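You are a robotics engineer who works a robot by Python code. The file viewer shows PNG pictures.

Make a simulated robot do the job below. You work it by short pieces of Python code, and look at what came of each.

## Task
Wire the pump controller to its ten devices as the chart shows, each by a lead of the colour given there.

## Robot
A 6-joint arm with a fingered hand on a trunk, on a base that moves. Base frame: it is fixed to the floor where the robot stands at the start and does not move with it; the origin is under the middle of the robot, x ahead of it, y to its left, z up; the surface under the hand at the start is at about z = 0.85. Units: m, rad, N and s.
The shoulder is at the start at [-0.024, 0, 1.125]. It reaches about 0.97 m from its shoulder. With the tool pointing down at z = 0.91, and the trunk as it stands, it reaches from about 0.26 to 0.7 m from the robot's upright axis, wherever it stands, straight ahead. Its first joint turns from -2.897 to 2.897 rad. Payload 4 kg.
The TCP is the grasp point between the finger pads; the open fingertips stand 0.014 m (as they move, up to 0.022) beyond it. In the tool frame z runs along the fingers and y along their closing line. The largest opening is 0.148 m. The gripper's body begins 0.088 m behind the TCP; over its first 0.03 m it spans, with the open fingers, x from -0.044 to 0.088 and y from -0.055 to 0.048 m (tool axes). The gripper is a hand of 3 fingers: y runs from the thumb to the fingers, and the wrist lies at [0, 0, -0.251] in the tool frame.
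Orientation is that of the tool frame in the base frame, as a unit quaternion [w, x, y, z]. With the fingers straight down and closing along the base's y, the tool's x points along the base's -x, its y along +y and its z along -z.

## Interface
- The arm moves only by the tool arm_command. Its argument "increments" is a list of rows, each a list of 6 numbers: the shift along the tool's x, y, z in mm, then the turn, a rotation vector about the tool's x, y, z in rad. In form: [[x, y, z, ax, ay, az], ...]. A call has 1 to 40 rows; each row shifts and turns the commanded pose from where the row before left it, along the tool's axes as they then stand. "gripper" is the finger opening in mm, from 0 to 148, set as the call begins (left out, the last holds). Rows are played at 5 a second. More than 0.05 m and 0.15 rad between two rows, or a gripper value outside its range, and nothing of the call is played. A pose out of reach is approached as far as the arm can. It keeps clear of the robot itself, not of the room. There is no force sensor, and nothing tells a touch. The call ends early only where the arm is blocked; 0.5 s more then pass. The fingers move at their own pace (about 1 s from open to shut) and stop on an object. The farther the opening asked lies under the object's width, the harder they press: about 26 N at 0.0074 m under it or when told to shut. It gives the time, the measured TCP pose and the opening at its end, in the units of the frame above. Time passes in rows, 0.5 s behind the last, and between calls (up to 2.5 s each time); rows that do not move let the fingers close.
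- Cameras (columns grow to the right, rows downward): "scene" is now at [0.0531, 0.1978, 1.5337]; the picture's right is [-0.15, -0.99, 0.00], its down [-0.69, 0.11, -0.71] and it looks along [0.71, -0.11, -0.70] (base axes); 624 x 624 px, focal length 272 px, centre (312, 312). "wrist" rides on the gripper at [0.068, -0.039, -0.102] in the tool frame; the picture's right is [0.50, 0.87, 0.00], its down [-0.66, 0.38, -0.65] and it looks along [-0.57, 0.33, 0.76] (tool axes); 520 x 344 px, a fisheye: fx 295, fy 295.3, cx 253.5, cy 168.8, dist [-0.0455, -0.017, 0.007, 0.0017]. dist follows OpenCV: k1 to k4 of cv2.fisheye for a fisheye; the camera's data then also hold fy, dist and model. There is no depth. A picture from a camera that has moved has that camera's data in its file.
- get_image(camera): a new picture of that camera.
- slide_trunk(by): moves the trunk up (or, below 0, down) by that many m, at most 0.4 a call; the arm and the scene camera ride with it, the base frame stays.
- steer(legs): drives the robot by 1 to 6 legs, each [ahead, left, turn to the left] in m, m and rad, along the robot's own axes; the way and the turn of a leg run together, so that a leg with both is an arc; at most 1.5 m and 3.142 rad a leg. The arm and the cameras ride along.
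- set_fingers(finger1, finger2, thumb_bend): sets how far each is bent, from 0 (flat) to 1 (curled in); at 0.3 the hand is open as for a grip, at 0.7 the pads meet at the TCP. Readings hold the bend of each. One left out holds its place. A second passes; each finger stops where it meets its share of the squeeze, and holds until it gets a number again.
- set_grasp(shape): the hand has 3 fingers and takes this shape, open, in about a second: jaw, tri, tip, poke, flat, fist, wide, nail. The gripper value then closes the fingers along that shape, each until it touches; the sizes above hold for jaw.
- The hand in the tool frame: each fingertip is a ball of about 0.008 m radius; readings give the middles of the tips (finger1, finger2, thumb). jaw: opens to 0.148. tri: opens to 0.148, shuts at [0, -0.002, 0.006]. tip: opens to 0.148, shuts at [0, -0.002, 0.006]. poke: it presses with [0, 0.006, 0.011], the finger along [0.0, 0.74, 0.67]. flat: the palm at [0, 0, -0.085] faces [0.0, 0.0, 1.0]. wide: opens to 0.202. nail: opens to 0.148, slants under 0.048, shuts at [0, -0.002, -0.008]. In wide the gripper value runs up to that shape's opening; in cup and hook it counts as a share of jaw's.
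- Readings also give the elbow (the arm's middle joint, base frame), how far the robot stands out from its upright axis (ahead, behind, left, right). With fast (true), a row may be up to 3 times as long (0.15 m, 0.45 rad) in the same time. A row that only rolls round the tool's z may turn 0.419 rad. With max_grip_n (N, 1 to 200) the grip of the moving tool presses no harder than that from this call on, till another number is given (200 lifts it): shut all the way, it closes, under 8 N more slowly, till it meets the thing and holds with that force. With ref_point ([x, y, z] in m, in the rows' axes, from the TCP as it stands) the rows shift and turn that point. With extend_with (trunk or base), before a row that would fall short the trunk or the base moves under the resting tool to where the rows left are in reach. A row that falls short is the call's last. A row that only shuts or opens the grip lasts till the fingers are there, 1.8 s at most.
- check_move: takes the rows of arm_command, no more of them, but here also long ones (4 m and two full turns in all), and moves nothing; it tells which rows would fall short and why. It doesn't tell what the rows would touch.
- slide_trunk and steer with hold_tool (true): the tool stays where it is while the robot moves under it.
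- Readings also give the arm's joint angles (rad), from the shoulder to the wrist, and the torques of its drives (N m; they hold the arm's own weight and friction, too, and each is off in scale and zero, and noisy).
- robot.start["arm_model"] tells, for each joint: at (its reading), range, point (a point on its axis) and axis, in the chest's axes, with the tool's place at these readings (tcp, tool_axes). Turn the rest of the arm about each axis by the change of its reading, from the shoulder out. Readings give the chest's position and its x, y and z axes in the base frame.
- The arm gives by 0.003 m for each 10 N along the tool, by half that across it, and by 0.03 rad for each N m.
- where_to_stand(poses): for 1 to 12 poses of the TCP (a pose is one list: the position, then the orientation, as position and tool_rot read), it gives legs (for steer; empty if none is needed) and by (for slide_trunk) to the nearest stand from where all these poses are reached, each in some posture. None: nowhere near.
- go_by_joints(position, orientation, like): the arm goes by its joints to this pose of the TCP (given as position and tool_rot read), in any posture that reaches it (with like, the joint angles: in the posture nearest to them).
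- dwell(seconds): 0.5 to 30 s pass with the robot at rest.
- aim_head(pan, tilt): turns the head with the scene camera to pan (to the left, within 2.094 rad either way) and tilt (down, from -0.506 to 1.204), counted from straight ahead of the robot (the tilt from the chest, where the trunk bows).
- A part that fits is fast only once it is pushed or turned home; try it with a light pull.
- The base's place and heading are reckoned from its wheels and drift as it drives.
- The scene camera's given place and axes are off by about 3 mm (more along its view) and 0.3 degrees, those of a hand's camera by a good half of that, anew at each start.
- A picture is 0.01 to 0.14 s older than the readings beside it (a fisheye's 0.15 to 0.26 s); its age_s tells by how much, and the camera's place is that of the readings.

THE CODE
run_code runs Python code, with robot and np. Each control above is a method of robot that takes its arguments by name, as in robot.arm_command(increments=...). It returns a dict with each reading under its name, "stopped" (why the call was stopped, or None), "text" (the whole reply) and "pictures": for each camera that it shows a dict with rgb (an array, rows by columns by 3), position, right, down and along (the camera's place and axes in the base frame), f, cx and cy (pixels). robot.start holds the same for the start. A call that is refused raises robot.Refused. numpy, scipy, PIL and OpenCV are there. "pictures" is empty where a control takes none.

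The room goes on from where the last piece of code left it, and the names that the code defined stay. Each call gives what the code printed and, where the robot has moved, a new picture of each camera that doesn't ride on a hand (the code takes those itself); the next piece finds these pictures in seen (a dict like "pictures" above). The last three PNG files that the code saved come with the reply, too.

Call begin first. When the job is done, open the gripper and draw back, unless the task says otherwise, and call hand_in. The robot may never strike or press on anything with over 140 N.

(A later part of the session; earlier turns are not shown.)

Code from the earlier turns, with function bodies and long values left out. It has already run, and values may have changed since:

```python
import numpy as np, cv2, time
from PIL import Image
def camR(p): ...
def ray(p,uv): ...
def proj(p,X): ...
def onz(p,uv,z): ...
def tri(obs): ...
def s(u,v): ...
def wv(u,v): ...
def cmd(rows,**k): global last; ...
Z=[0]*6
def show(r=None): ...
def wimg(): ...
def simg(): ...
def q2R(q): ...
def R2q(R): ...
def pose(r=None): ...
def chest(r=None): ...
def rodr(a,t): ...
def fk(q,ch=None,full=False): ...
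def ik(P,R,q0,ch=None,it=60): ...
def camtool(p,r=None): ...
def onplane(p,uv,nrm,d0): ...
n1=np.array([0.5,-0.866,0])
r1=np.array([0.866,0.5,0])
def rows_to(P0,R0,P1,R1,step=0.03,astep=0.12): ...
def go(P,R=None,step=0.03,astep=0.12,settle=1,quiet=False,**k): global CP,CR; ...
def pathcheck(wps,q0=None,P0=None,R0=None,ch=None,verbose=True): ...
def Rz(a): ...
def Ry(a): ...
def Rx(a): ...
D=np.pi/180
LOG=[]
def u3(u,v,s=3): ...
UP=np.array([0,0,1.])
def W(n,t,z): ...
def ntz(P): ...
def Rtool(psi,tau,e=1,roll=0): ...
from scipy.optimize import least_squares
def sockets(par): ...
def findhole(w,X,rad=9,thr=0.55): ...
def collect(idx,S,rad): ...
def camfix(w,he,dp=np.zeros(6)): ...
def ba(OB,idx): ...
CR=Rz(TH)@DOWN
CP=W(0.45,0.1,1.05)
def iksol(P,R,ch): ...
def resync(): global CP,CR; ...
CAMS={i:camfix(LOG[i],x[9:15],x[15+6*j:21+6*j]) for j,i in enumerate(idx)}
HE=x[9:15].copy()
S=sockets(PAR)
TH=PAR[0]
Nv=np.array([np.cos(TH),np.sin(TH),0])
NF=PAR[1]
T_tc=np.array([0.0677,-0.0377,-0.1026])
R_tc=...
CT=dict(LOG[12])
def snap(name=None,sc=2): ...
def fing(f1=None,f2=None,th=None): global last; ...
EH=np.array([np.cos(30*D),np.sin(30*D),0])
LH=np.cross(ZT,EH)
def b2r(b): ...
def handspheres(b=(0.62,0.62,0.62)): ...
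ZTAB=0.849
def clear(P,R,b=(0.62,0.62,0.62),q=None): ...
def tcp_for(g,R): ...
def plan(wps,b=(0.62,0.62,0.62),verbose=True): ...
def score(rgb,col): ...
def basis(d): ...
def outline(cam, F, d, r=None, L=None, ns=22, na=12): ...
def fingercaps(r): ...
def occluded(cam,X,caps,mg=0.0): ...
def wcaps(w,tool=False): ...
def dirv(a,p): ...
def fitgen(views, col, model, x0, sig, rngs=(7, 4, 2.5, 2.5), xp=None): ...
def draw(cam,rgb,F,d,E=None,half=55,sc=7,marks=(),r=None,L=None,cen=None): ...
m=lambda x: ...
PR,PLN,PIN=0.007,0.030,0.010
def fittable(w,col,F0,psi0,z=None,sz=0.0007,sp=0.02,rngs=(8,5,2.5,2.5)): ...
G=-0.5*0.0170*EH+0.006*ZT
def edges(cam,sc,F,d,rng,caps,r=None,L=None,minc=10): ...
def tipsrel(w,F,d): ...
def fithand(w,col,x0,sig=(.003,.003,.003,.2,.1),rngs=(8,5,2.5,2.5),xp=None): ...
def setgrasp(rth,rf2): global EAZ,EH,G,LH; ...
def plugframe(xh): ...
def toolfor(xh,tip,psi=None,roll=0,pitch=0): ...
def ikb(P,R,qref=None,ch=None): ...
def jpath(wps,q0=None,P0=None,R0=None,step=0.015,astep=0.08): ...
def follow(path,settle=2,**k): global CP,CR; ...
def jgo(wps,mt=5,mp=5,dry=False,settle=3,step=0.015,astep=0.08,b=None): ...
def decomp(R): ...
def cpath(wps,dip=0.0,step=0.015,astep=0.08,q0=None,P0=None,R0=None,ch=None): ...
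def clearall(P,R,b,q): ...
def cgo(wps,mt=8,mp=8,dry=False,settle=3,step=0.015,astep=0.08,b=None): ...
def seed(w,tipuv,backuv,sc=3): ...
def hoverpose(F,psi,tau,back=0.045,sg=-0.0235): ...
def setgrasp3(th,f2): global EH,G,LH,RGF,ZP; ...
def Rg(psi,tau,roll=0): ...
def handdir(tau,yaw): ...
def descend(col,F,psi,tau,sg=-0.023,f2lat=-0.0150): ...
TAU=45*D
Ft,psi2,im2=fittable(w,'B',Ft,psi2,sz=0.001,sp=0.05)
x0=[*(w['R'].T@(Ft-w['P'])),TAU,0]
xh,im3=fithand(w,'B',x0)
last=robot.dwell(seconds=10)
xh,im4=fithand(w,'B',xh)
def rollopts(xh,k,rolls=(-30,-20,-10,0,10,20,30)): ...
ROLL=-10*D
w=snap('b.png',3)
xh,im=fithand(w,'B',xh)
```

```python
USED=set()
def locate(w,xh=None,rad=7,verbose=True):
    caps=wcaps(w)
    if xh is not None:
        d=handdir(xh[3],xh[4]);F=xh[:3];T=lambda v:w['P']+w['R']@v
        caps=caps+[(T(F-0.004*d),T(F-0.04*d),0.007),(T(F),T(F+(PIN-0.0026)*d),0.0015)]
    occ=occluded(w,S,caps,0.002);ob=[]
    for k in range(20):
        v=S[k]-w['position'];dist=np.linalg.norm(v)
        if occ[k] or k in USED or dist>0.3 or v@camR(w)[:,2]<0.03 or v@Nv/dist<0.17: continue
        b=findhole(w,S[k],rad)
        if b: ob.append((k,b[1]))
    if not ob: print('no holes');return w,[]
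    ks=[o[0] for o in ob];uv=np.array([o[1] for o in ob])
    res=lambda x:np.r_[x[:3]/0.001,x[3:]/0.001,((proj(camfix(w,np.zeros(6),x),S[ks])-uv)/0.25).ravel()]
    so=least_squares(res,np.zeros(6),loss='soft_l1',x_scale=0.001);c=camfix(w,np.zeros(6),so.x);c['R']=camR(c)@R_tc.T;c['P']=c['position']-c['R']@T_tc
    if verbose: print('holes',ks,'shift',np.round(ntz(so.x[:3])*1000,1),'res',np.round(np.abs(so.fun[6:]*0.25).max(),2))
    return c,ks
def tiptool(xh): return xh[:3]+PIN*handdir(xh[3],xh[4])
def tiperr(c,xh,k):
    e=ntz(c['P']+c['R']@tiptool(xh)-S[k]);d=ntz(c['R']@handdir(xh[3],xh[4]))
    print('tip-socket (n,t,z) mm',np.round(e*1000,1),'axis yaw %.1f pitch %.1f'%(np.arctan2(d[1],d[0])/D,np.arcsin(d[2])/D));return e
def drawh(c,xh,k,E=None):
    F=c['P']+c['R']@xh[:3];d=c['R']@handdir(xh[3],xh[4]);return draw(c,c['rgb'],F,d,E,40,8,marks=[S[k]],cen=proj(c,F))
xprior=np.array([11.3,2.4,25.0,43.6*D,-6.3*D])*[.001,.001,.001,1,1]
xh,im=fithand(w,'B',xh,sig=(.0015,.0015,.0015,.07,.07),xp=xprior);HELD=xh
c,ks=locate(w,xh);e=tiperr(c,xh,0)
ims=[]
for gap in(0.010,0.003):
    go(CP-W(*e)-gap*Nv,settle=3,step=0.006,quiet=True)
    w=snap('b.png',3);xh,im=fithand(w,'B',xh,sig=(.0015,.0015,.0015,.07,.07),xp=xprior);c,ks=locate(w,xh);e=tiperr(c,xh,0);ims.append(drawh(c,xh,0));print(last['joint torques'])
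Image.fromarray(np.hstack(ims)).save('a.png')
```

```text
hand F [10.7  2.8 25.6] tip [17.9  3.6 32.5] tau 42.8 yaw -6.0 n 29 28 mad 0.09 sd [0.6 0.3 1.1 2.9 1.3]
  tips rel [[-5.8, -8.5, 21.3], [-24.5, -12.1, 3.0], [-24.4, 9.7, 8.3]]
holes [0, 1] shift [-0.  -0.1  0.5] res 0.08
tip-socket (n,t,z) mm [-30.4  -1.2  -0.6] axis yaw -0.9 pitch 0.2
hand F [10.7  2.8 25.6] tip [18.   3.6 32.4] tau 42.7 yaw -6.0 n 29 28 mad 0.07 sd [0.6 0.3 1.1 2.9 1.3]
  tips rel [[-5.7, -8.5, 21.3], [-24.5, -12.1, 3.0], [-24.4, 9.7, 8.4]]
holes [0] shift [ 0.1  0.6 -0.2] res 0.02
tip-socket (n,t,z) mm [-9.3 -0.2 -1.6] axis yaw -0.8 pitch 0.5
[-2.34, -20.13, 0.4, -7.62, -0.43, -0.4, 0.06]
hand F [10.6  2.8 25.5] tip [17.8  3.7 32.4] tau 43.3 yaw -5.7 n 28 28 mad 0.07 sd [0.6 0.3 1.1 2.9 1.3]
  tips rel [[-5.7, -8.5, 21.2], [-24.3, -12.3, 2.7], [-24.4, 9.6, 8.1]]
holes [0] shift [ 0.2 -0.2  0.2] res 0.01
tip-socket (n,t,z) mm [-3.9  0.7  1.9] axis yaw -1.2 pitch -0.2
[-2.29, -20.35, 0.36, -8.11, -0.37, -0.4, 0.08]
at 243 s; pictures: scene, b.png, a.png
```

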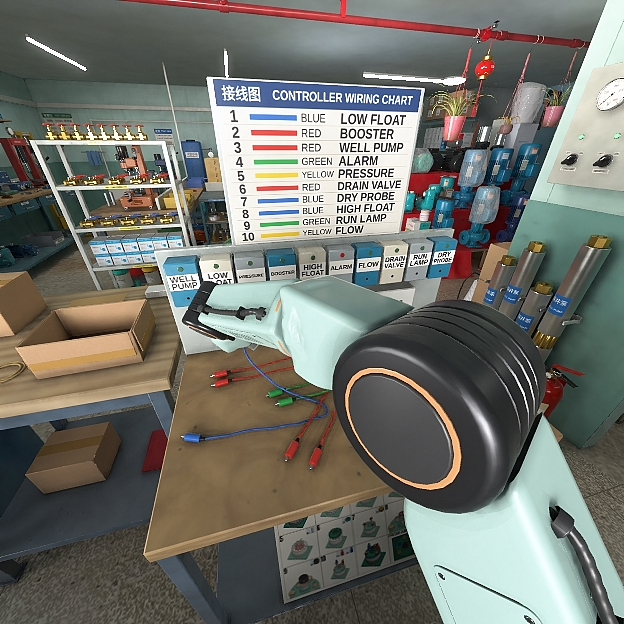

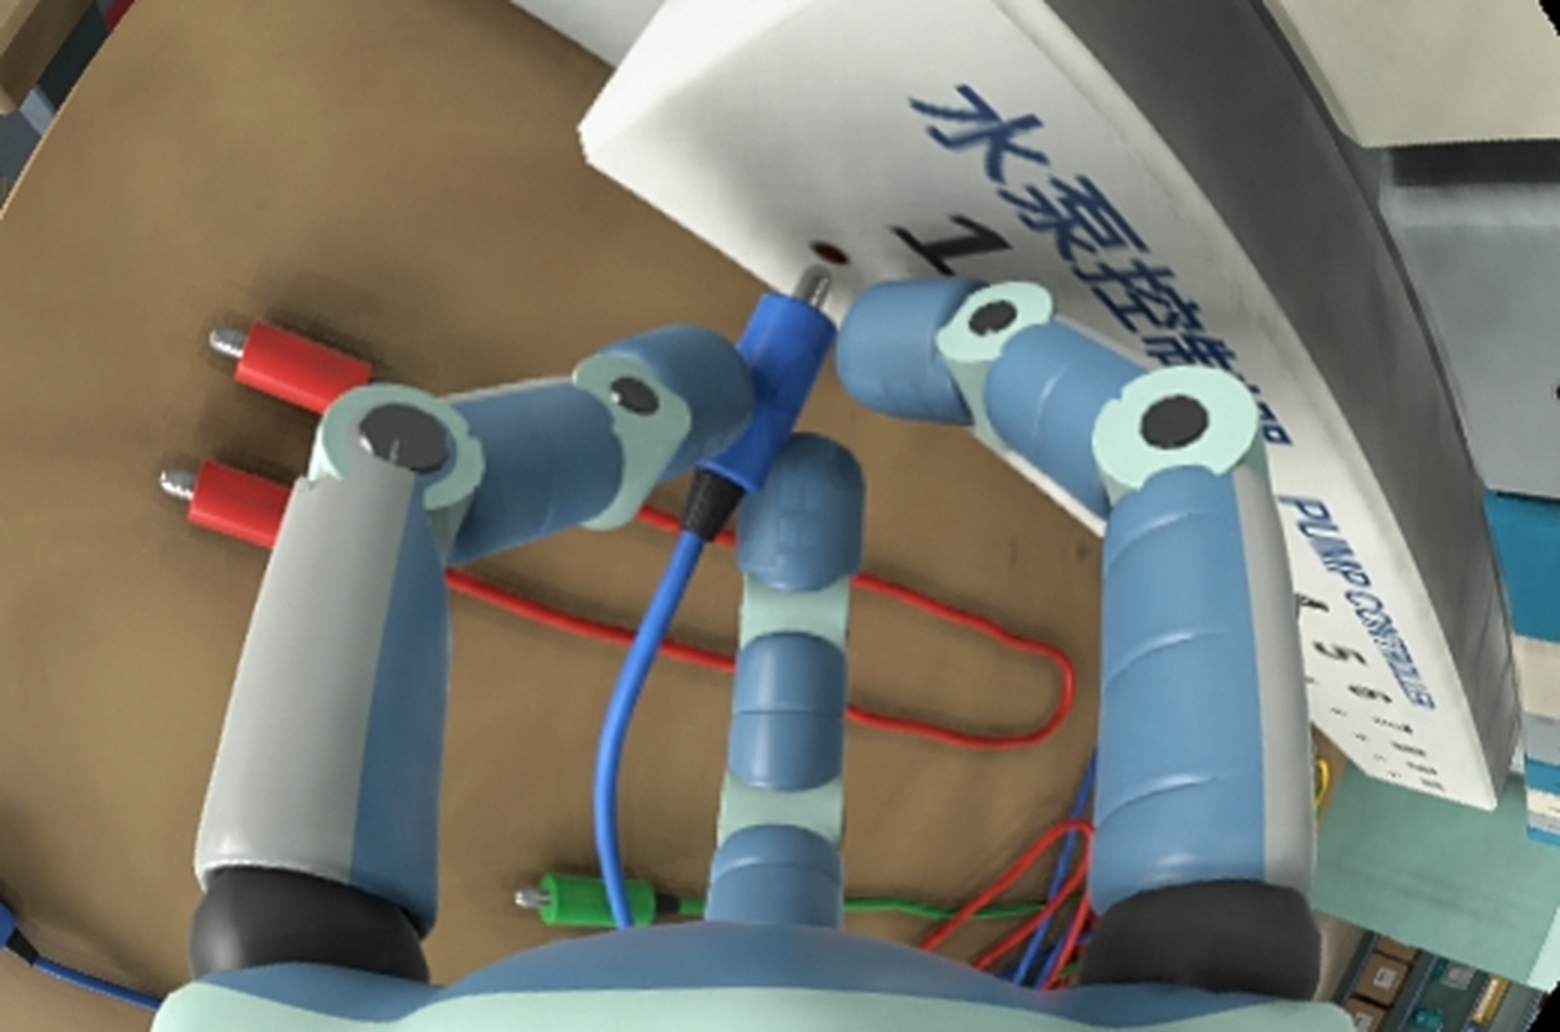

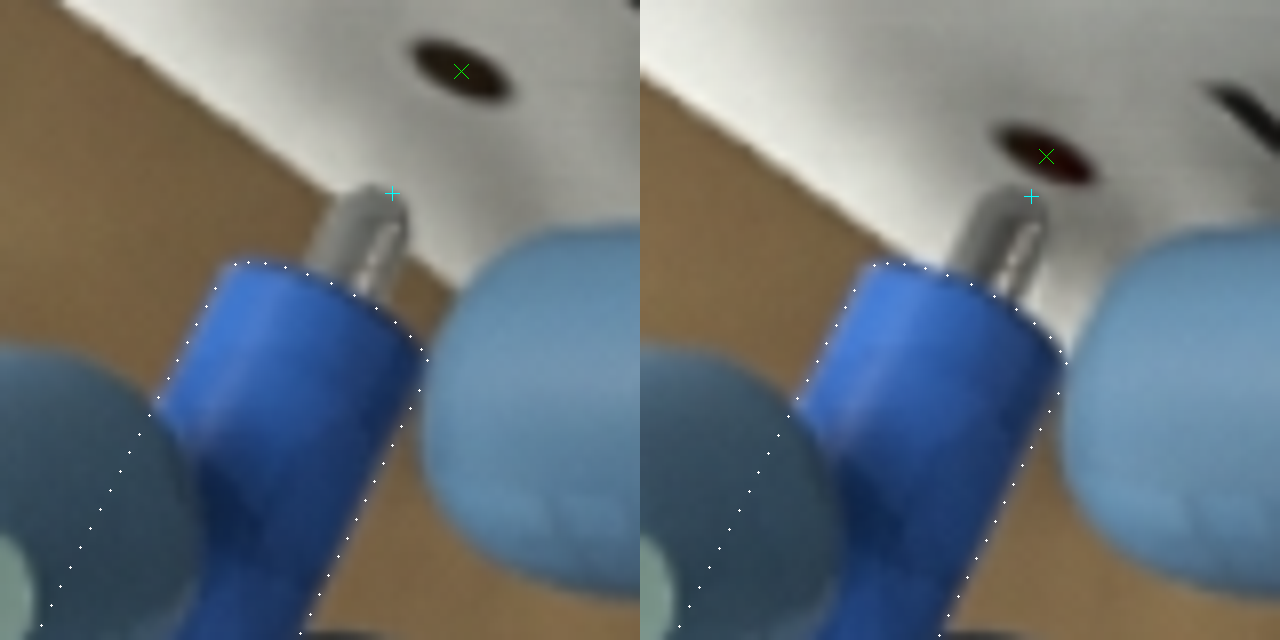

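```python
for w in LOG[-8:]:
    Pf,Rf=fk(np.array(w['r']['joint angles']),chest(w['r']));Pr,Rr=pose(w['r'])
    print('cmd',np.round(ntz(w['CP'])*1000,1),'cam-cmd',np.round(ntz(w['P']-w['CP'])*1000,1),'read-cmd',np.round(ntz(Pr-w['CP'])*1000,1),'fk-cmd',np.round(ntz(Pf-w['CP'])*1000,1),'cam-fk',np.round(ntz(w['P']-Pf)*1000,1))
dd=np.array([ntz(w['P']-fk(np.array(w['r']['joint angles']),chest(w['r']))[0]) for w in LOG[22:]])*1000;print('cam-fk',dd.mean(0),dd.std(0))
dd=np.array([ntz(pose(w['r'])[0]-fk(np.array(w['r']['joint angles']),chest(w['r']))[0]) for w in LOG[22:]])*1000;print('read-fk',dd.mean(0),dd.std(0))
dd=np.array([ntz(pose(w['r'])[0]-w['P']) for w in LOG[22:]])*1000;print('read-cam',dd.mean(0),dd.std(0))
for i in range(12,22):
    w=LOG[i];c=CAMS[i];Pf,Rf=fk(np.array(w['r']['joint angles']),chest(w['r']));Pt=c['position']-camR(c)@R_tc.T@T_tc
    print(i,'true-fk',np.round(ntz(Pt-Pf)*1000,1),'true-read',np.round(ntz(Pt-pose(w['r'])[0])*1000,1))
```

```text
cmd [616.2 328.1 866.9] cam-cmd [ 0.7 -0.5 -2. ] read-cmd [ 0.  -1.2 -2.6] fk-cmd [-0.8 -0.5 -2.2] cam-fk [ 1.6 -0.   0.2]
cmd [616.2 328.1 865.9] cam-cmd [-2.  -0.3 -1.2] read-cmd [-1.2 -1.5 -1.3] fk-cmd [-1.4 -0.7 -2.1] cam-fk [-0.6  0.4  0.9]
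cmd [616.2 328.1 865.9] cam-cmd [-1.9 -0.3 -0.8] read-cmd [ 0.1 -0.9 -0.7] fk-cmd [-0.8 -1.1 -1.2] cam-fk [-1.2  0.7  0.4]
cmd [616.2 328.1 877.9] cam-cmd [-0.6 -1.2 -1.5] read-cmd [-0.2 -0.6 -2.5] fk-cmd [ 0.  -0.7 -2.7] cam-fk [-0.6 -0.5  1.2]
cmd [616.2 328.1 877.9] cam-cmd [-0.6 -1.2 -1.7] read-cmd [-0.2 -0.7 -2.7] fk-cmd [ 0.  -0.7 -2.6] cam-fk [-0.7 -0.5  0.9]
cmd [671.2 304.8 945.2] cam-cmd [ 0.  -0.8 -1.6] read-cmd [ 0.1 -2.4 -2.2] fk-cmd [-0.5 -1.7 -3.1] cam-fk [0.6 0.8 1.5]
cmd [691.6 305.9 945.8] cam-cmd [ 0.6 -1.9 -2.6] read-cmd [-0.2 -0.8 -1.1] fk-cmd [-0.9 -0.2 -3.1] cam-fk [ 1.5 -1.6  0.5]
cmd [697.9 306.2 947.5] cam-cmd [-0.2 -0.3 -1. ] read-cmd [-0.9 -0.6 -1.1] fk-cmd [-0.8 -1.2 -2.7] cam-fk [0.6 1.  1.7]
cam-fk [ 1.0836 -0.0924  0.0572] [0.869  0.9576 1.1646]
read-fk [0.9124 0.2054 0.4603] [0.7824 0.7811 0.9941]
read-cam [-0.1712  0.2979  0.4031] [0.7761 0.9315 0.6879]
12 true-fk [ 1.6 -0.8  0.9] true-read [ 0.8 -0.   0.2]
13 true-fk [ 1.4 -0.6  0.7] true-read [-0.2  0.1  1. ]
14 true-fk [1.7 0.1 0. ] true-read [ 1.  -0.6  0.2]
15 true-fk [ 0.9 -1.4  0.6] true-read [ 0.4  0.  -0.3]
16 true-fk [ 0.7 -1.   0.2] true-read [-1.2  0.1 -1.2]
17 true-fk [ 0.9 -0.2  0.4] true-read [-0.6  0.7  1.2]
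18 true-fk [ 1.6 -0.6  0.5] true-read [-0.2 -0.  -0.6]
19 true-fk [1.5 0.2 1.4] true-read [ 0.4 -0.9  0.7]
20 true-fk [1.1 0.2 1.3] true-read [0.4 1.1 0.3]
21 true-fk [1.6 0.3 1.6] true-read [-0.6 -0.1 -0.5]
at 243 s; pictures: none, as the robot has not moved
```

```python
OFF=W(0.0012,0,0.0012)
def snap(name=None,sc=2):
    global OFF
    w=wimg(); w=camfix(w,HE); w['r']=dict(last); w['CP']=CP.copy(); w['CR']=CR.copy()
    Rc=camR(w)@R_tc.T;Pc=w['position']-Rc@T_tc;Pf,Rf=fk(np.array(last['joint angles']));Pr,_=pose()
    m=(Pc+Pr)/2
    if not LOG or np.linalg.norm(LOG[-1].get('m',0)-m)>3e-4: OFF=0.75*OFF+0.25*(m-Pf)
    w['m']=m;w['Pf']=Pf;w['P']=0.7*(Pf+OFF)+0.3*m;w['R']=Rc;w['position']=w['P']+Rc@T_tc;LOG.append(w)
    if name: Image.fromarray(w['rgb']).resize((520*sc,344*sc),Image.LANCZOS).save(name)
    return w
fing(0.66,None,None)
def look(col,k,name=None,sig=(.0015,.0015,.0015,.07,.07)):
    global xh,e,c,w
    w=snap(name,3);xh,im=fithand(w,col,xh,sig=sig,xp=xprior,rngs=(5,2.5,2.5));c,ks=locate(w,xh);e=tiperr(c,xh,k);print('   tq',last['joint torques'],'tool-cmd',np.round(ntz(c['P']-CP)*1000,1));return drawh(c,xh,k)
ims=[look('B',0)]
go(CP-W(0,e[1],e[2]),settle=2,quiet=True);ims.append(look('B',0))
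for i in range(3):
    go(CP+0.003*Nv,settle=2,step=0.002,quiet=True);ims.append(look('B',0,'b.png'))
Image.fromarray(np.hstack([cv2.resize(i,(400,400)) for i in ims])).save('a.png')
```

```text
bend [0.65, 0.72, 0.67] gap 0.0083 tips [[13.6, 8.2, 6.1], [-2.8, 0.3, 4.1], [-0.5, -11.3, 5.1]] 
hand F [11.3  2.4 25. ] tip [18.5  3.2 31.9] tau 43.6 yaw -6.3 n 0 0 mad 9.00 sd [1.5 1.5 1.5 4.  4. ]
  tips rel [[-11.0, -6.4, 15.3], [-24.8, 0.3, 5.2], [-23.3, 12.0, 5.9]]
holes [0] shift [0.2 0.1 0.1] res 0.01
tip-socket (n,t,z) mm [-3.6  1.1  2.2] axis yaw -0.7 pitch -0.6
   tq [-2.5, -20.12, 0.31, -8.13, -0.32, -0.32, 0.01] tool-cmd [ 0.2 -0.7 -1.1]
hand F [10.3  2.  24.4] tip [17.5  2.9 31.3] tau 43.4 yaw -6.2 n 2 2 mad 0.05 sd [0.9 1.2 1.3 3.9 2.5]
  tips rel [[-9.7, -6.7, 15.6], [-23.8, 0.1, 5.5], [-20.6, 14.1, 5.1]]
holes [0] shift [ 0.1 -0.3  0.2] res 0.01
tip-socket (n,t,z) mm [-4.3 -0.4  0.4] axis yaw -0.8 pitch -0.4
   tq [-2.51, -20.09, 0.35, -8.12, -0.3, -0.32, 0.08] tool-cmd [ 0.6 -1.3 -0.5]
hand F [10.   2.  24.2] tip [17.2  2.8 31.1] tau 43.4 yaw -6.4 n 2 2 mad 0.07 sd [0.9 1.2 1.2 3.9 2.5]
  tips rel [[-9.4, -6.6, 15.6], [-23.5, 0.2, 5.6], [-20.2, 14.2, 5.1]]
holes [0] shift [ 0.3  0.7 -0.1] res 0.02
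tip-socket (n,t,z) mm [-1.8 -0.4 -0. ] axis yaw -0.6 pitch -0.5
   tq [-2.39, -20.64, 0.21, -7.48, -0.4, -0.43, 0.04] tool-cmd [ 0.5 -1.3 -0.8]
hand F [ 9.9  2.  24.1] tip [17.1  2.8 31. ] tau 43.6 yaw -6.3 n 3 2 mad 0.01 sd [0.9 1.2 1.2 3.9 2.5]
  tips rel [[-9.3, -6.6, 15.6], [-23.4, 0.2, 5.5], [-20.0, 14.2, 5.0]]
no holes
tip-socket (n,t,z) mm [ 0.1 -0.9  0.3] axis yaw -0.8 pitch -0.6
   tq [-2.14, -20.68, 0.34, -7.57, -0.37, -0.47, 0.05] tool-cmd [-0.4 -1.7 -0.5]
hand F [ 9.9  2.  24. ] tip [17.   2.8 31. ] tau 43.5 yaw -6.4 n 3 2 mad 0.04 sd [0.9 1.2 1.2 3.9 2.5]
  tips rel [[-9.3, -6.6, 15.6], [-23.3, 0.2, 5.5], [-20.0, 14.2, 5.1]]
holes [0] shift [ 0.3  0.3 -0. ] res 0.01
tip-socket (n,t,z) mm [ 3.3 -0.6 -0.9] axis yaw -0.5 pitch -0.6
   tq [-2.45, -20.61, 0.5, -7.55, -0.34, -0.44, 0.06] tool-cmd [-0.2 -1.6 -1.7]
at 249 s; pictures: scene, b.png, a.png
```

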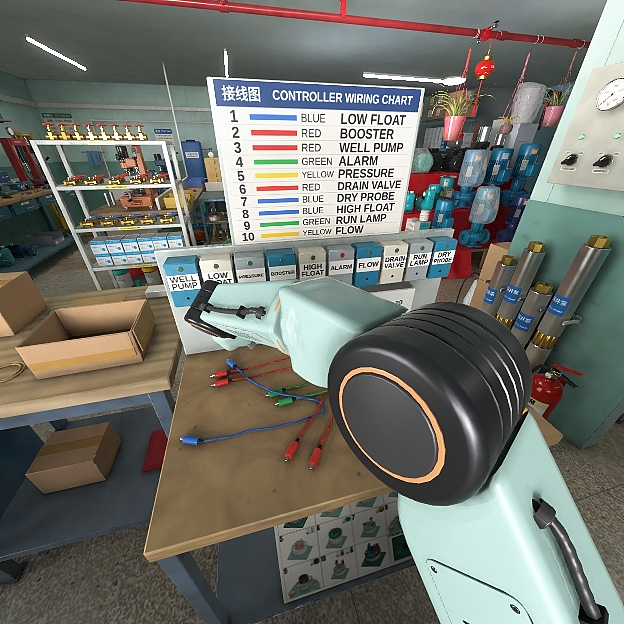

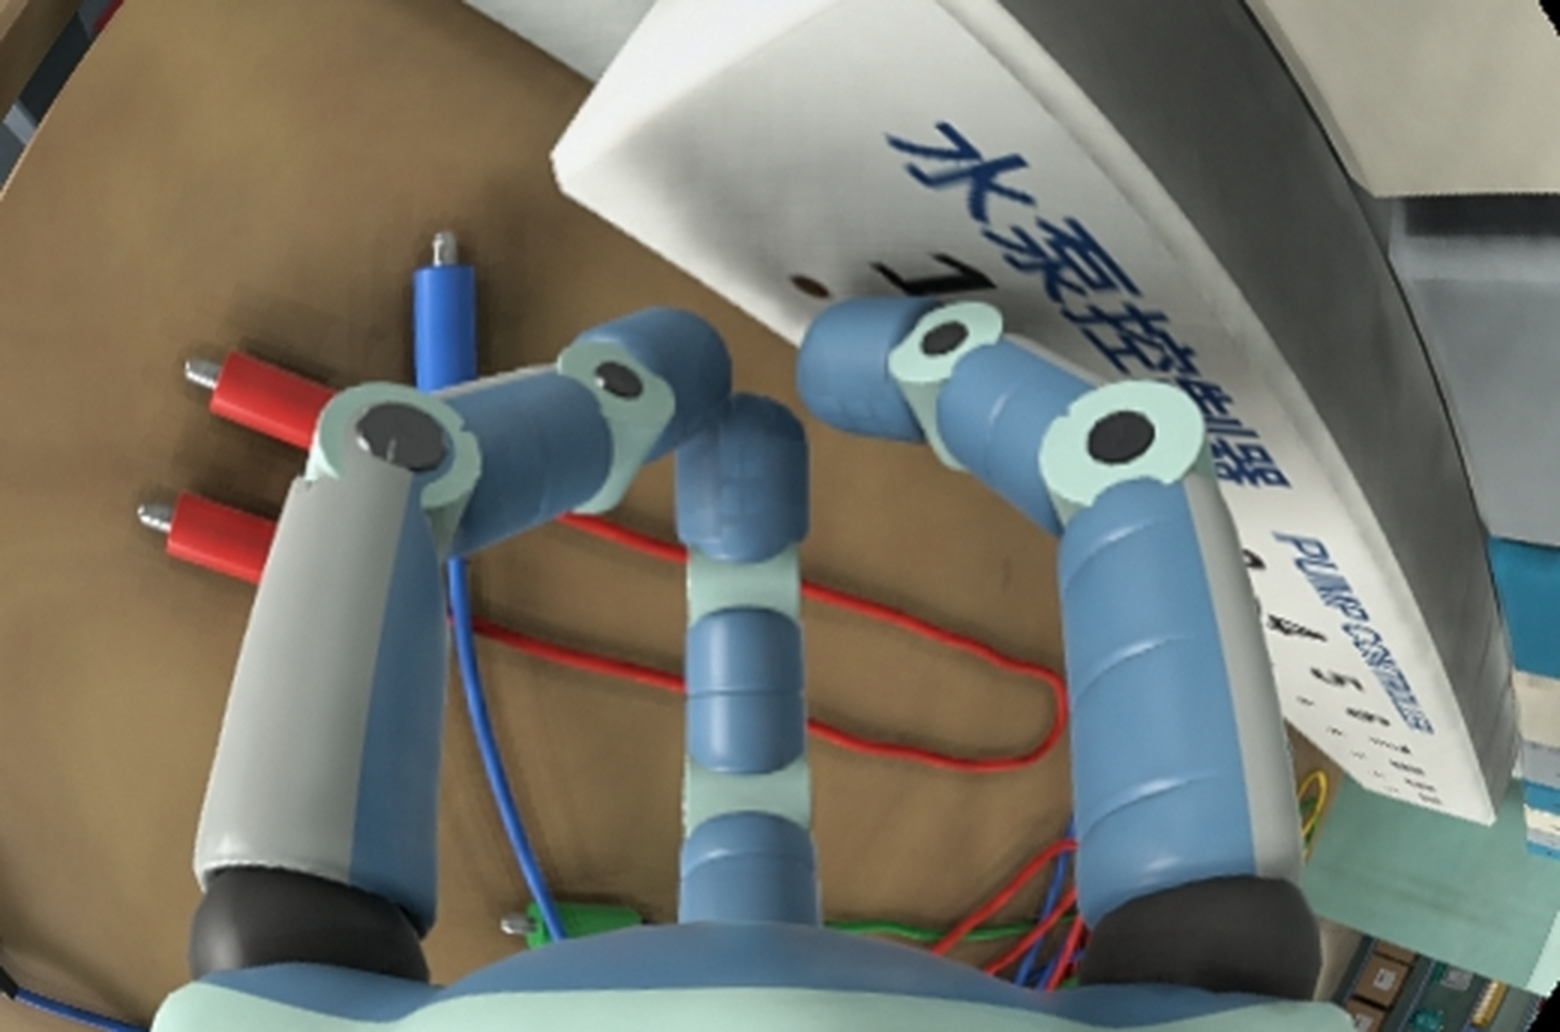

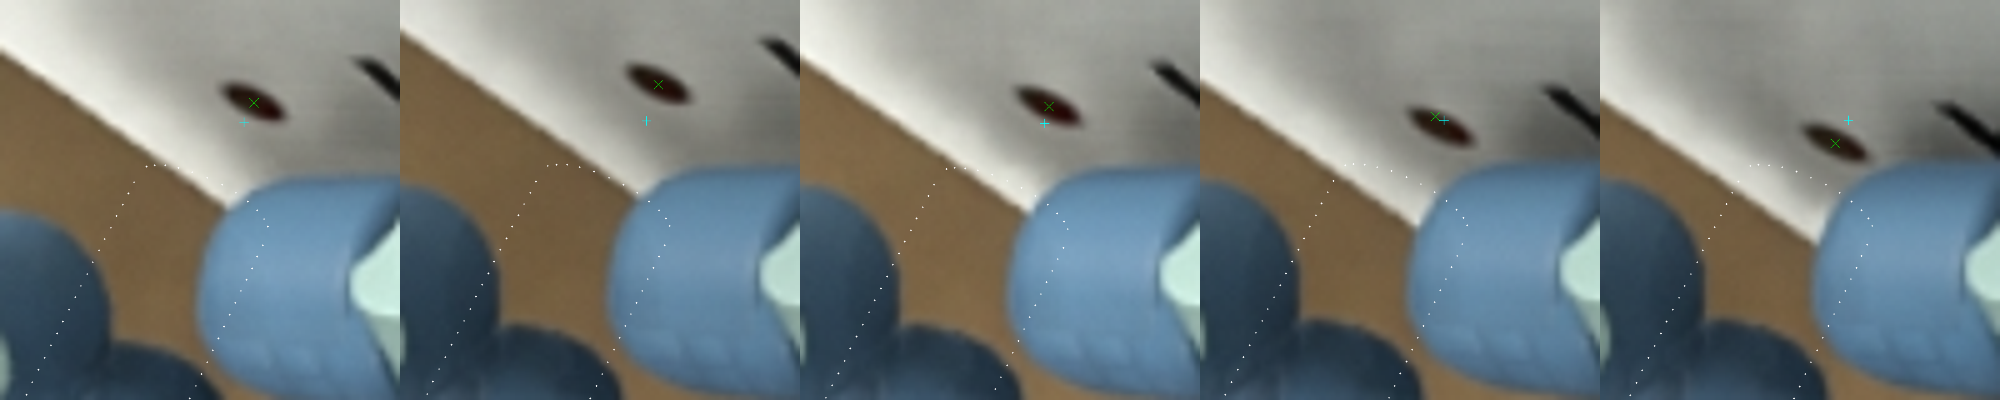

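```python
HELD=None
go(CP-0.05*Nv,settle=0,quiet=True)
fing(0.6,0.72,0.55)
cgo([(tcp_for(W(0.655,0.34,0.92),Rg(TH,30*D)),Rg(TH,30*D))])
w=snap('b.png',3)
```

```text
bend [0.6, 0.72, 0.56] gap 0.0387 tips [[23.6, 12.9, 6.0], [-4.0, 1.7, 2.4], [-0.2, -36.4, 6.2]] 
cgo True 4 rows dip 0 err 0.0000 jump 0.17 table 62.1 tip panel 45.0 dip j6 0.68..0.72 qend [-0.45  0.34  0.    1.37 -0.3   0.72  1.98]
at ntz [0.6552 0.3292 0.9253] err [-1.  -0.6  0.7] [-2.3  3.7 -1.7] j [-0.452, 0.333, 0.0, 1.381, -0.298, 0.716, 1.983]
at 252 s; pictures: scene, b.png
```

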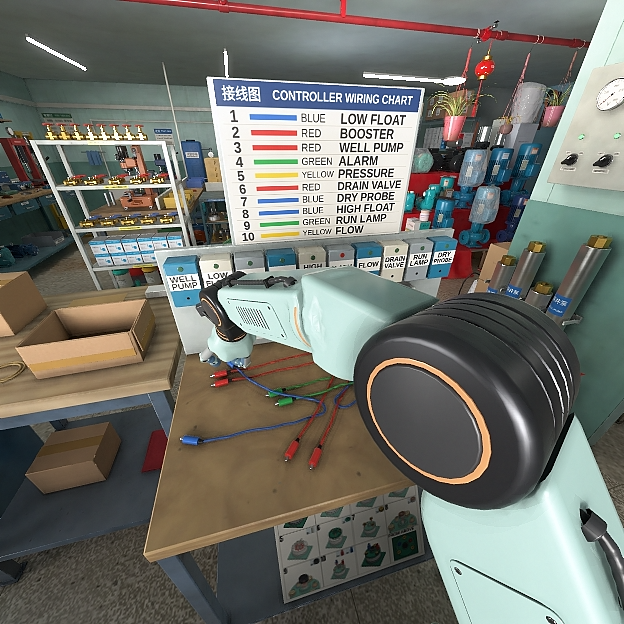

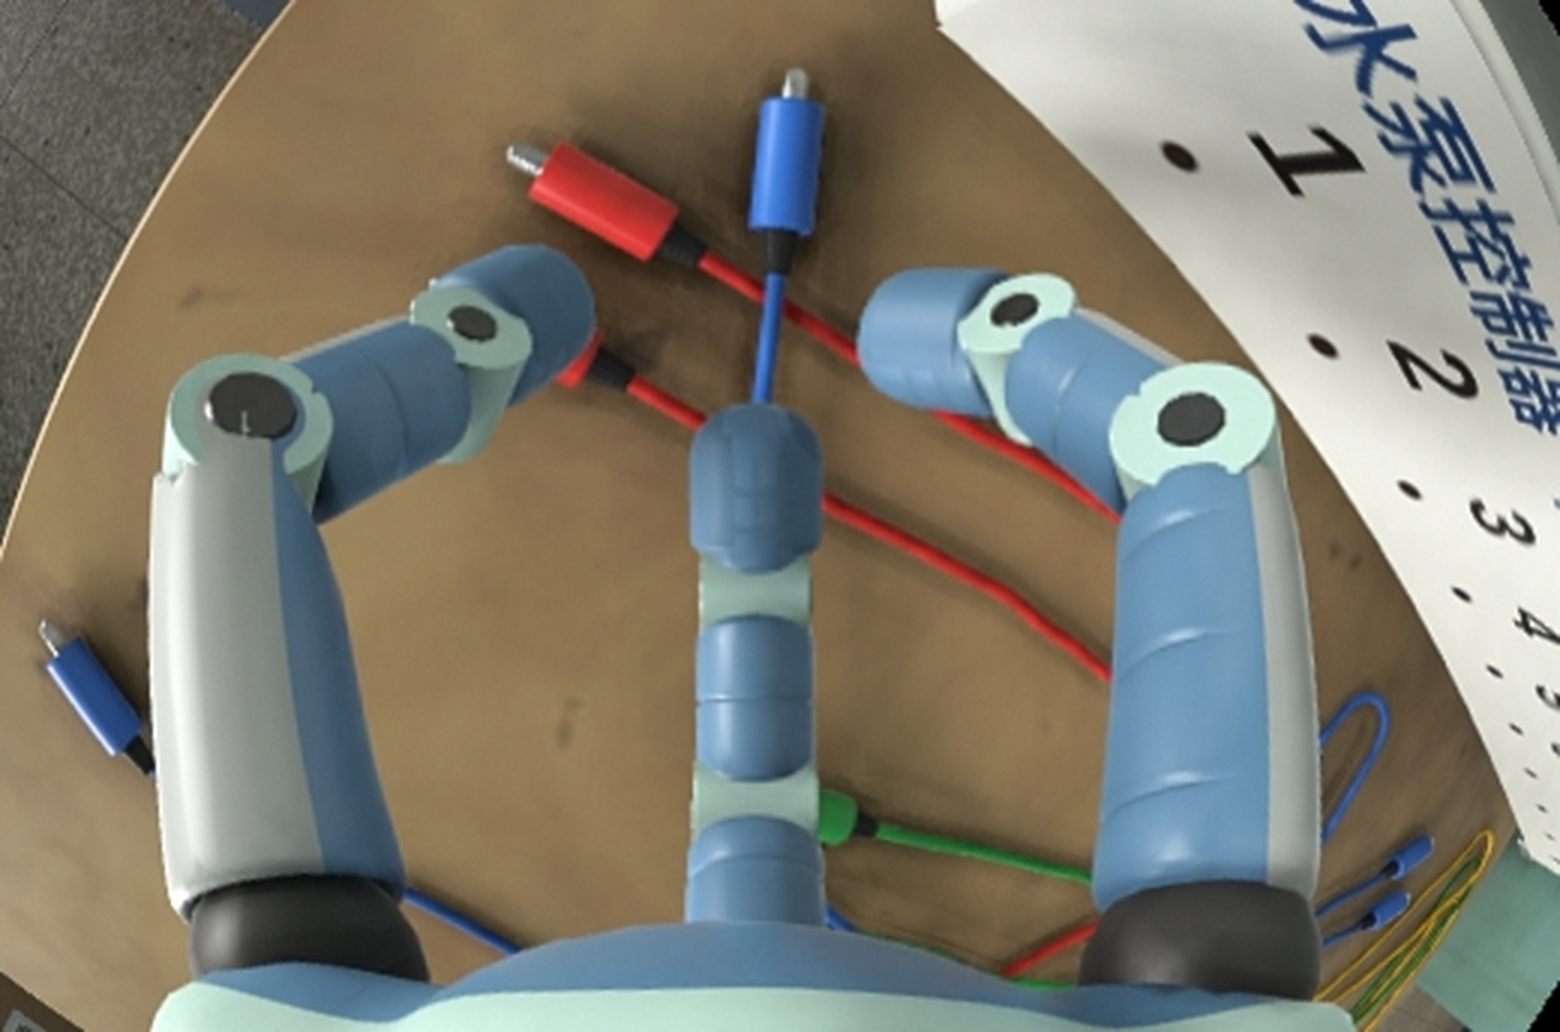

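```python
Ft,psi2=seed(w,(797,68),(775,273));Ft,psi2,im=fittable(w,'B',Ft,psi2);print(ntz(Ft))
Fr,psr=seed(w,(506,150),(702,260));Fr,psr,im2=fittable(w,'R',Fr,psr);print(ntz(Fr))
d=dirv(psi2,0);lat=np.cross(UP,d)
for s_ in(0,-0.03,-0.04,-0.06):
    v=Fr+s_*dirv(psr,0)-Ft;print(s_,round(v@d*1000,1),round(v@lat*1000,1))
Image.fromarray(np.hstack([im,im2])).save('a.png')
```

```text
len 0.04877356629312178
fit F [0.6393 0.4857 0.8559] psi 42.8 pitch 0.3 n 62 60 mad 0.08
[0.7232 0.3487 0.8559]
len 0.049851553635226246
fit F [0.5879 0.5106 0.8553] psi 107.7 pitch 0.6 n 68 68 mad 0.09
[0.6778 0.3833 0.8553]
0 -20.7 53.2
-0.03 -33.5 26.1
-0.04 -37.7 17.0
-0.06 -46.2 -1.1
at 252 s; pictures: a.png
```

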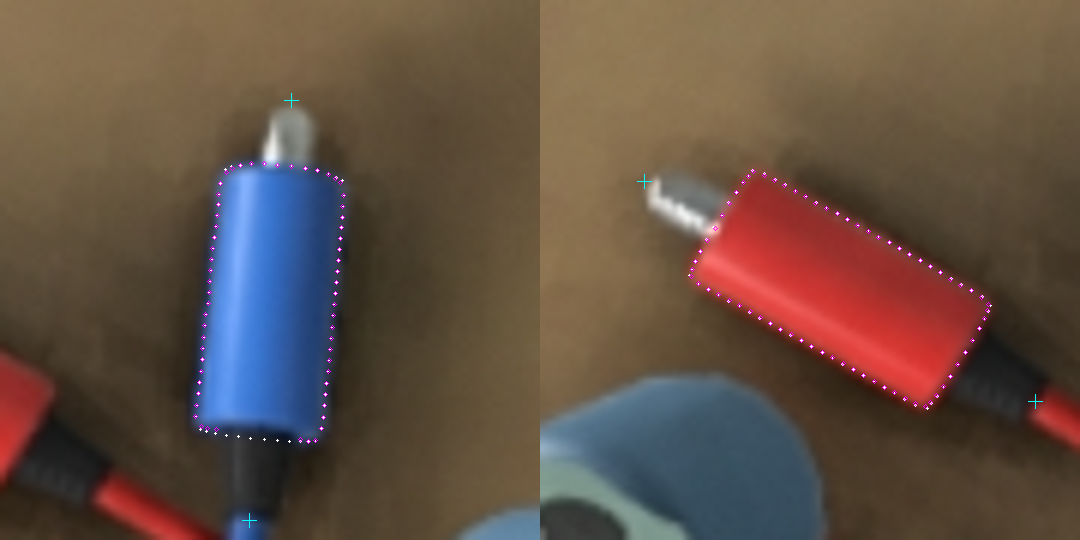

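```python
PIN=0.0093
print('corner',ntz(onplane(w,u3(938,28),Nv,NF)),ntz(onplane(w,u3(1300,420),Nv,NF)))
w2=LOG[-2];print(ntz(onplane(w2,u3(553,170),Nv,NF)),'top',ntz(onplane(w2,u3(1190,280),Nv,NF)),'dev bottom',ntz(onplane(w2,u3(1480,193),Nv,NF)))
print('backplate',ntz(onz(w2,u3(465,2),ZTAB)),ntz(onz(w2,u3(590,78),ZTAB)))
for tau in(40,45,50):
    R=Rg(psi2,tau*D);P=tcp_for(Ft-0.023*d+0.004*UP,R)
    print(tau,[(n,np.round(ntz(P+R@c_)+[r,0,0],3).tolist()) for c_,r,n in handspheres((0.65,0.72,0.58)) if (P+R@c_)@Nv+r>0.725])
```

```text
corner [0.7371 0.3412 0.9037] [0.7371 0.2194 0.9054]
[0.7371 0.3444 0.912 ] top [0.7371 0.2931 1.0016] dev bottom [0.7371 0.3043 1.0407]
backplate [0.7876 0.3817 0.849 ] [0.7881 0.342  0.849 ]
40 [('tip', [0.735, 0.332, 0.87]), ('dip', [0.74, 0.327, 0.887]), ('pip', [0.738, 0.315, 0.919])]
45 [('tip', [0.734, 0.331, 0.871]), ('dip', [0.738, 0.326, 0.889]), ('pip', [0.734, 0.312, 0.919])]
50 [('tip', [0.733, 0.331, 0.873]), ('dip', [0.736, 0.325, 0.89]), ('pip', [0.729, 0.31, 0.92])]
at 252 s; pictures: none, as the robot has not moved
```

```python
def straddle(col,F,psi,tau,sg=-0.0235,f2lat=-0.0152,back=None,hfin=0.0040,mp=3):
    R=Rg(psi,tau);ims=[];back=np.zeros(3) if back is None else back
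    f2=np.array(last['fingertips'][1]);d=dirv(psi,0);lat=np.cross(UP,d)
    P=F+sg*d+f2lat*lat-R@f2
    cgo([(P+0.022*UP+back,R)],mt=3,mp=mp,settle=0,step=0.012)
    go(P+0.0135*UP+0.5*back,settle=2,step=0.005,quiet=True)
    for h in(0.0075,hfin):
        w=snap();F,psi,im=fittable(w,col,F,psi,rngs=(6,4,2.5,2.5));o=tipsrel(w,F,dirv(psi,0));ims.append(im)
        d=dirv(psi,0);lat=np.cross(UP,d);g=CP+CR@G;R=Rg(psi,tau) if h>0.007 else CR
        dg=d*(sg-o[1:,0].mean())+lat*(f2lat-o[1,1])-UP*(o[1:,2].min()-h)
        if np.linalg.norm(dg[:2])>0.009 or abs(dg[2])>0.011: Image.fromarray(np.hstack(ims)).save('a.png');raise RuntimeError('large correction %s'%dg)
        if h>0.007 and not back.any(): go(g+dg*[1,1,0]-R@G,R,settle=0,quiet=True)
        go(g+dg-R@G,R,step=0.003,settle=2,quiet=True)
    w=snap();F,psi,im=fittable(w,col,F,psi,rngs=(5,2.5,2.5));o=tipsrel(w,F,dirv(psi,0));ims.append(im);print('tq',last['joint torques'])
    return F,psi,o,ims
def inhand0(w,F,psi):
    Fh=w['R'].T@(F-w['P']);dh=w['R'].T@dirv(psi,0)
    return np.array([*Fh,np.arctan2(dh@ZP,dh@EH),np.arcsin(dh@LH)])
cmd([Z],max_grip_n=20)
fing(0.67,0.72,0.585)
TAU=44*D
Ft,psi2,o,ims=straddle('B',Ft,psi2,TAU,sg=-0.022,back=-0.007*Nv)
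Image.fromarray(np.hstack(ims)).save('a.png');w=snap('b.png',3)
```

```text
bend [0.67, 0.72, 0.59] gap 0.0238 tips [[11.7, 7.1, 5.4], [-4.0, 1.7, 2.4], [0.0, -29.7, 5.2]] 
cgo True 8 rows dip 0 err 0.0000 jump 0.22 table 16.6 dip panel 5.0 dip j6 0.45..0.66 qend [-0.25  0.42  0.    1.44  0.69  0.45  0.51]
at ntz [0.7051 0.3252 0.882 ] err [ 0.3 -1.1 -0.3] [-3.8 -2.9 -4.2] j [-0.251, 0.421, 0.0, 1.443, 0.691, 0.44, 0.511]
fit F [0.6399 0.4869 0.8559] psi 42.5 pitch -0.0 n 53 51 mad 0.13
tips rel plug (along,left,up) f1,f2,th [[-13.3, -17.6, 21.6], [-27.4, -15.0, 12.7], [-28.5, 16.7, 12.8]]
fit F [0.6397 0.4856 0.8557] psi 42.0 pitch 0.2 n 50 48 mad 0.10
tips rel plug (along,left,up) f1,f2,th [[-9.8, -15.8, 17.4], [-23.2, -13.5, 7.6], [-25.3, 18.4, 8.3]]
fit F [0.6396 0.4858 0.8558] psi 41.6 pitch 0.0 n 47 45 mad 0.11
tips rel plug (along,left,up) f1,f2,th [[-7.8, -15.1, 14.4], [-21.4, -15.1, 5.8], [-23.6, 16.7, 6.3]]
tq [0.42, -19.71, 0.18, -10.62, 0.63, -2.16, 0.19]
at 260 s; pictures: scene, a.png, b.png
```

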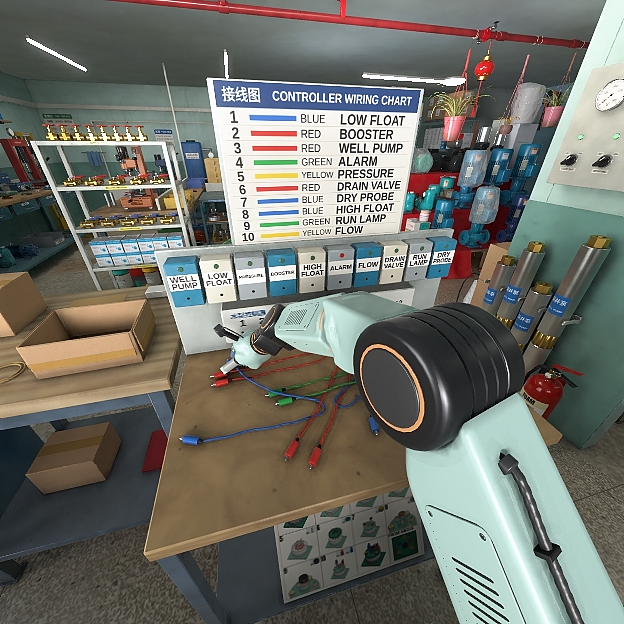

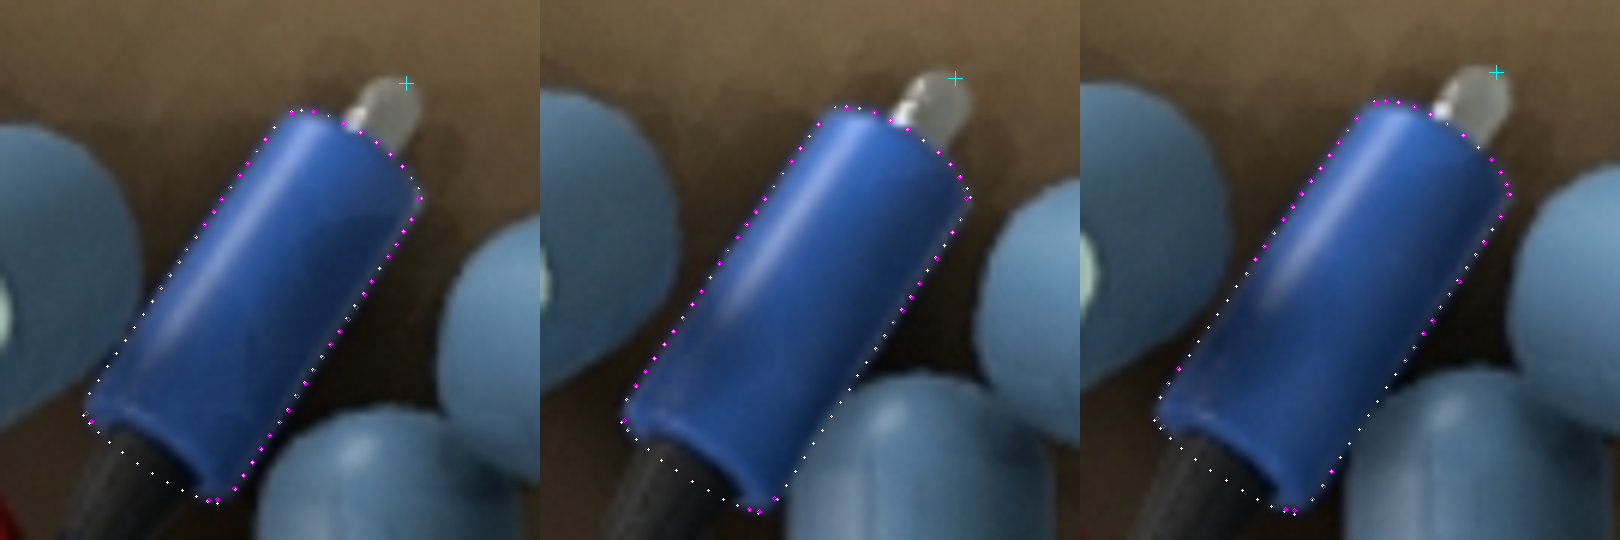

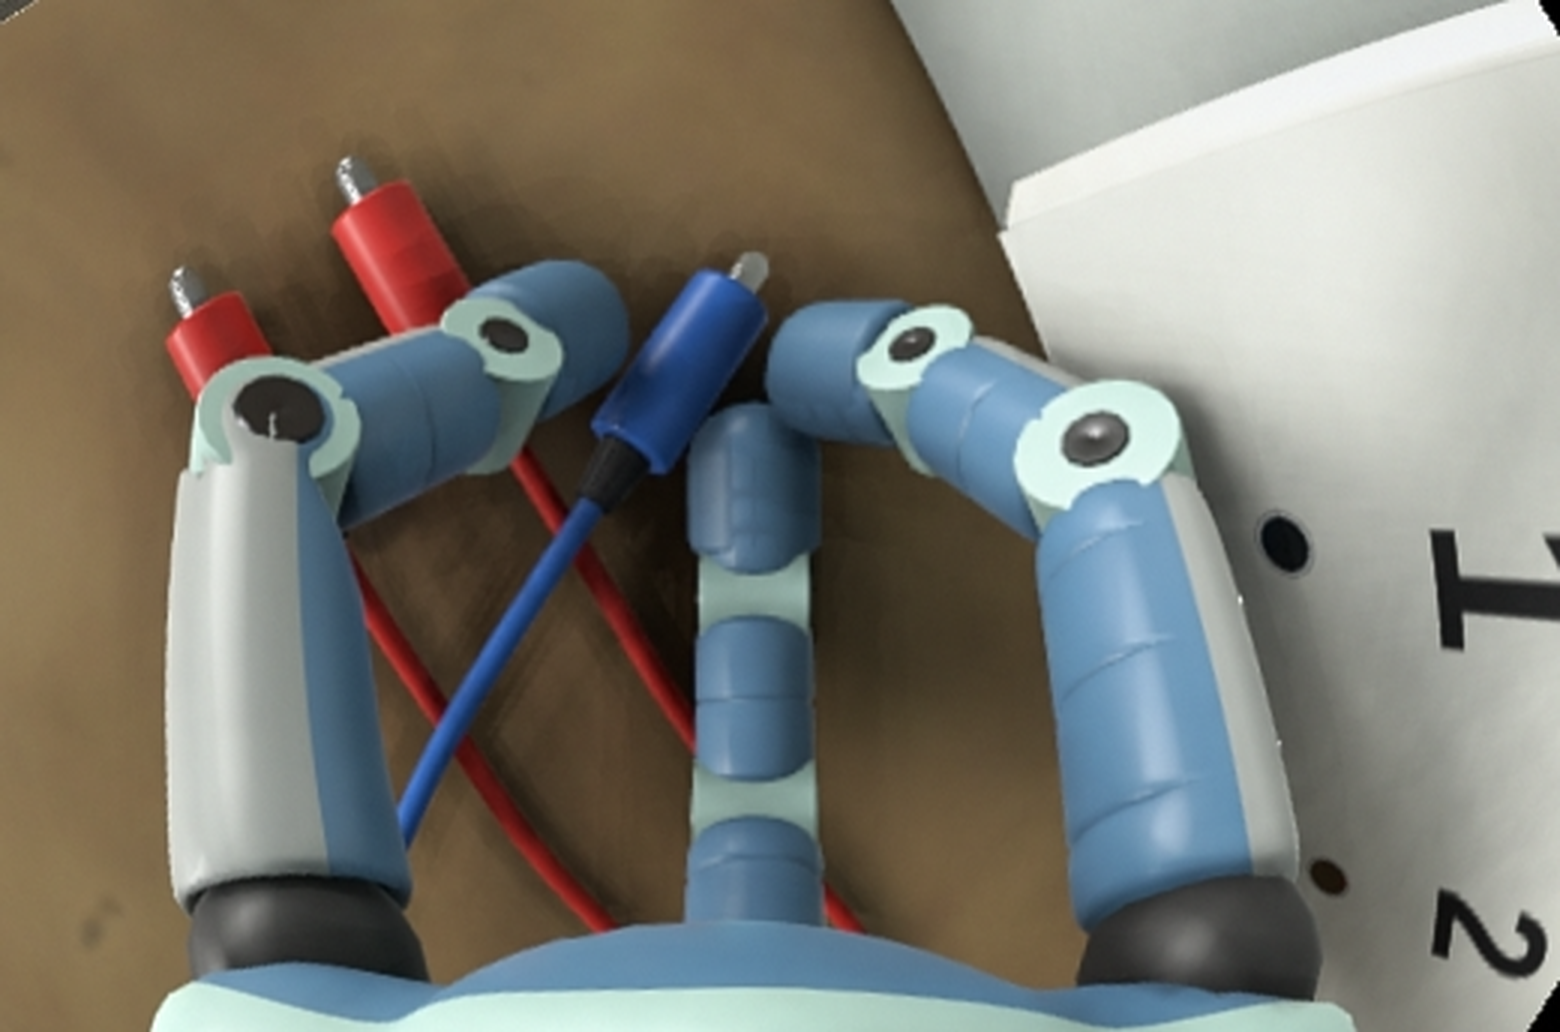

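```python
go(CP-0.0035*d+0.0005*lat,settle=2,quiet=True)
w=snap();Ft,psi2,im=fittable(w,'B',Ft,psi2,rngs=(5,2.5,2.5));o=tipsrel(w,Ft,dirv(psi2,0));print('tq',last['joint torques'],'tool-cmd',ntz(w['P']-CP)*1000)
```

```text
fit F [0.6397 0.4853 0.8555] psi 41.3 pitch 0.3 n 51 48 mad 0.08
tips rel plug (along,left,up) f1,f2,th [[-7.0, -15.3, 14.0], [-22.4, -14.6, 4.6], [-26.0, 17.4, 4.2]]
tq [-0.2, -20.56, 0.28, -8.6, 0.37, -1.08, 0.21] tool-cmd [-3.0481 -1.7081 -0.4682]
at 261 s; pictures: scene
```

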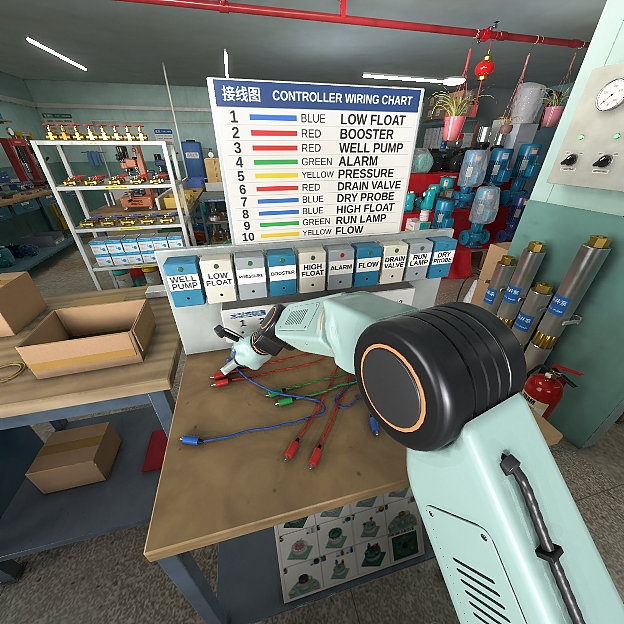

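```python
go(CP-0.002*Nv,settle=1,quiet=True)
fing(None,0.745,0.635);cmd([Z,Z]);print(last['fingertips'],last['joint torques'])
w=snap();Ft,psi2,im2=fittable(w,'B',Ft,psi2,sz=0.001,sp=0.05,rngs=(6,4,2.5,2.5));tipsrel(w,Ft,dirv(psi2,0))
x0=inhand0(w,Ft,psi2);print(x0)
go(CP-0.006*Nv+[0,0,0.004],step=0.003,settle=0,quiet=True);go(CP-0.008*Nv+[0,0,0.010],step=0.004,settle=2,quiet=True)
w=snap();xh,im3=fithand(w,'B',x0);print(last['fingertips'])
last=robot.dwell(seconds=4)
w=snap('b.png',3);xh,im4=fithand(w,'B',xh,xp=x0);print(last['fingertips'])
Image.fromarray(np.hstack([cv2.resize(i,(500,500)) for i in [im2,im3,im4]])).save('a.png')
print('PIP',[(round(x@r1,4),round(x[2],4)) for x in[onplane(CT,u3(1095,440),n1,0.0095),onplane(CT,u3(912,342),n1,0.0085)]])
```

```text
bend [0.64, 0.73, 0.63] gap 0.0229 tips [[15.9, 9.6, 8.2], [-2.1, -0.5, 2.4], [0.3, -25.2, 8.6]] 
[[0.0153, 0.0112, 0.0093], [0.0021, 0.0006, -0.0012], [0.0003, -0.0252, 0.0086]] [0.81, -20.09, 0.28, -8.23, 0.28, -1.72, 0.02]
fit F [0.6407 0.4864 0.856 ] psi 44.7 pitch -0.1 n 38 36 mad 0.11
tips rel plug (along,left,up) f1,f2,th [[-7.8, -18.0, 14.7], [-26.0, -10.1, 12.6], [-24.3, 16.0, 3.8]]
[ 0.0127 -0.0057  0.0268  0.7732 -0.0343]
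hand F [ 10.6 -11.8  35.4] tip [ 16.8 -10.8  42.2] tau 46.6 yaw -4.4 n 37 37 mad 0.24 sd [0.7 0.3 1.5 4.3 1.2]
  tips rel [[-6.0, -33.2, 26.4], [-34.7, -9.8, 11.8], [-27.9, 5.9, 10.9]]
[[0.0226, 0.0213, 0.011], [-0.0052, -0.0056, 0.0015], [0.0002, -0.0205, 0.008]]
hand F [ 10.8 -11.4  35.6] tip [ 17.  -10.4  42.4] tau 46.9 yaw -4.5 n 38 38 mad 0.20 sd [0.7 0.3 1.6 4.3 1.2]
  tips rel [[-6.9, -32.9, 26.5], [-35.1, -9.3, 11.5], [-28.3, 6.4, 10.6]]
[[0.0225, 0.0213, 0.0106], [-0.0052, -0.0056, 0.0015], [0.0002, -0.0205, 0.008]]
PIP [(np.float64(0.0439), np.float64(-0.0382)), (np.float64(0.0286), np.float64(-0.0062))]
at 272 s; pictures: scene, b.png, a.png
```

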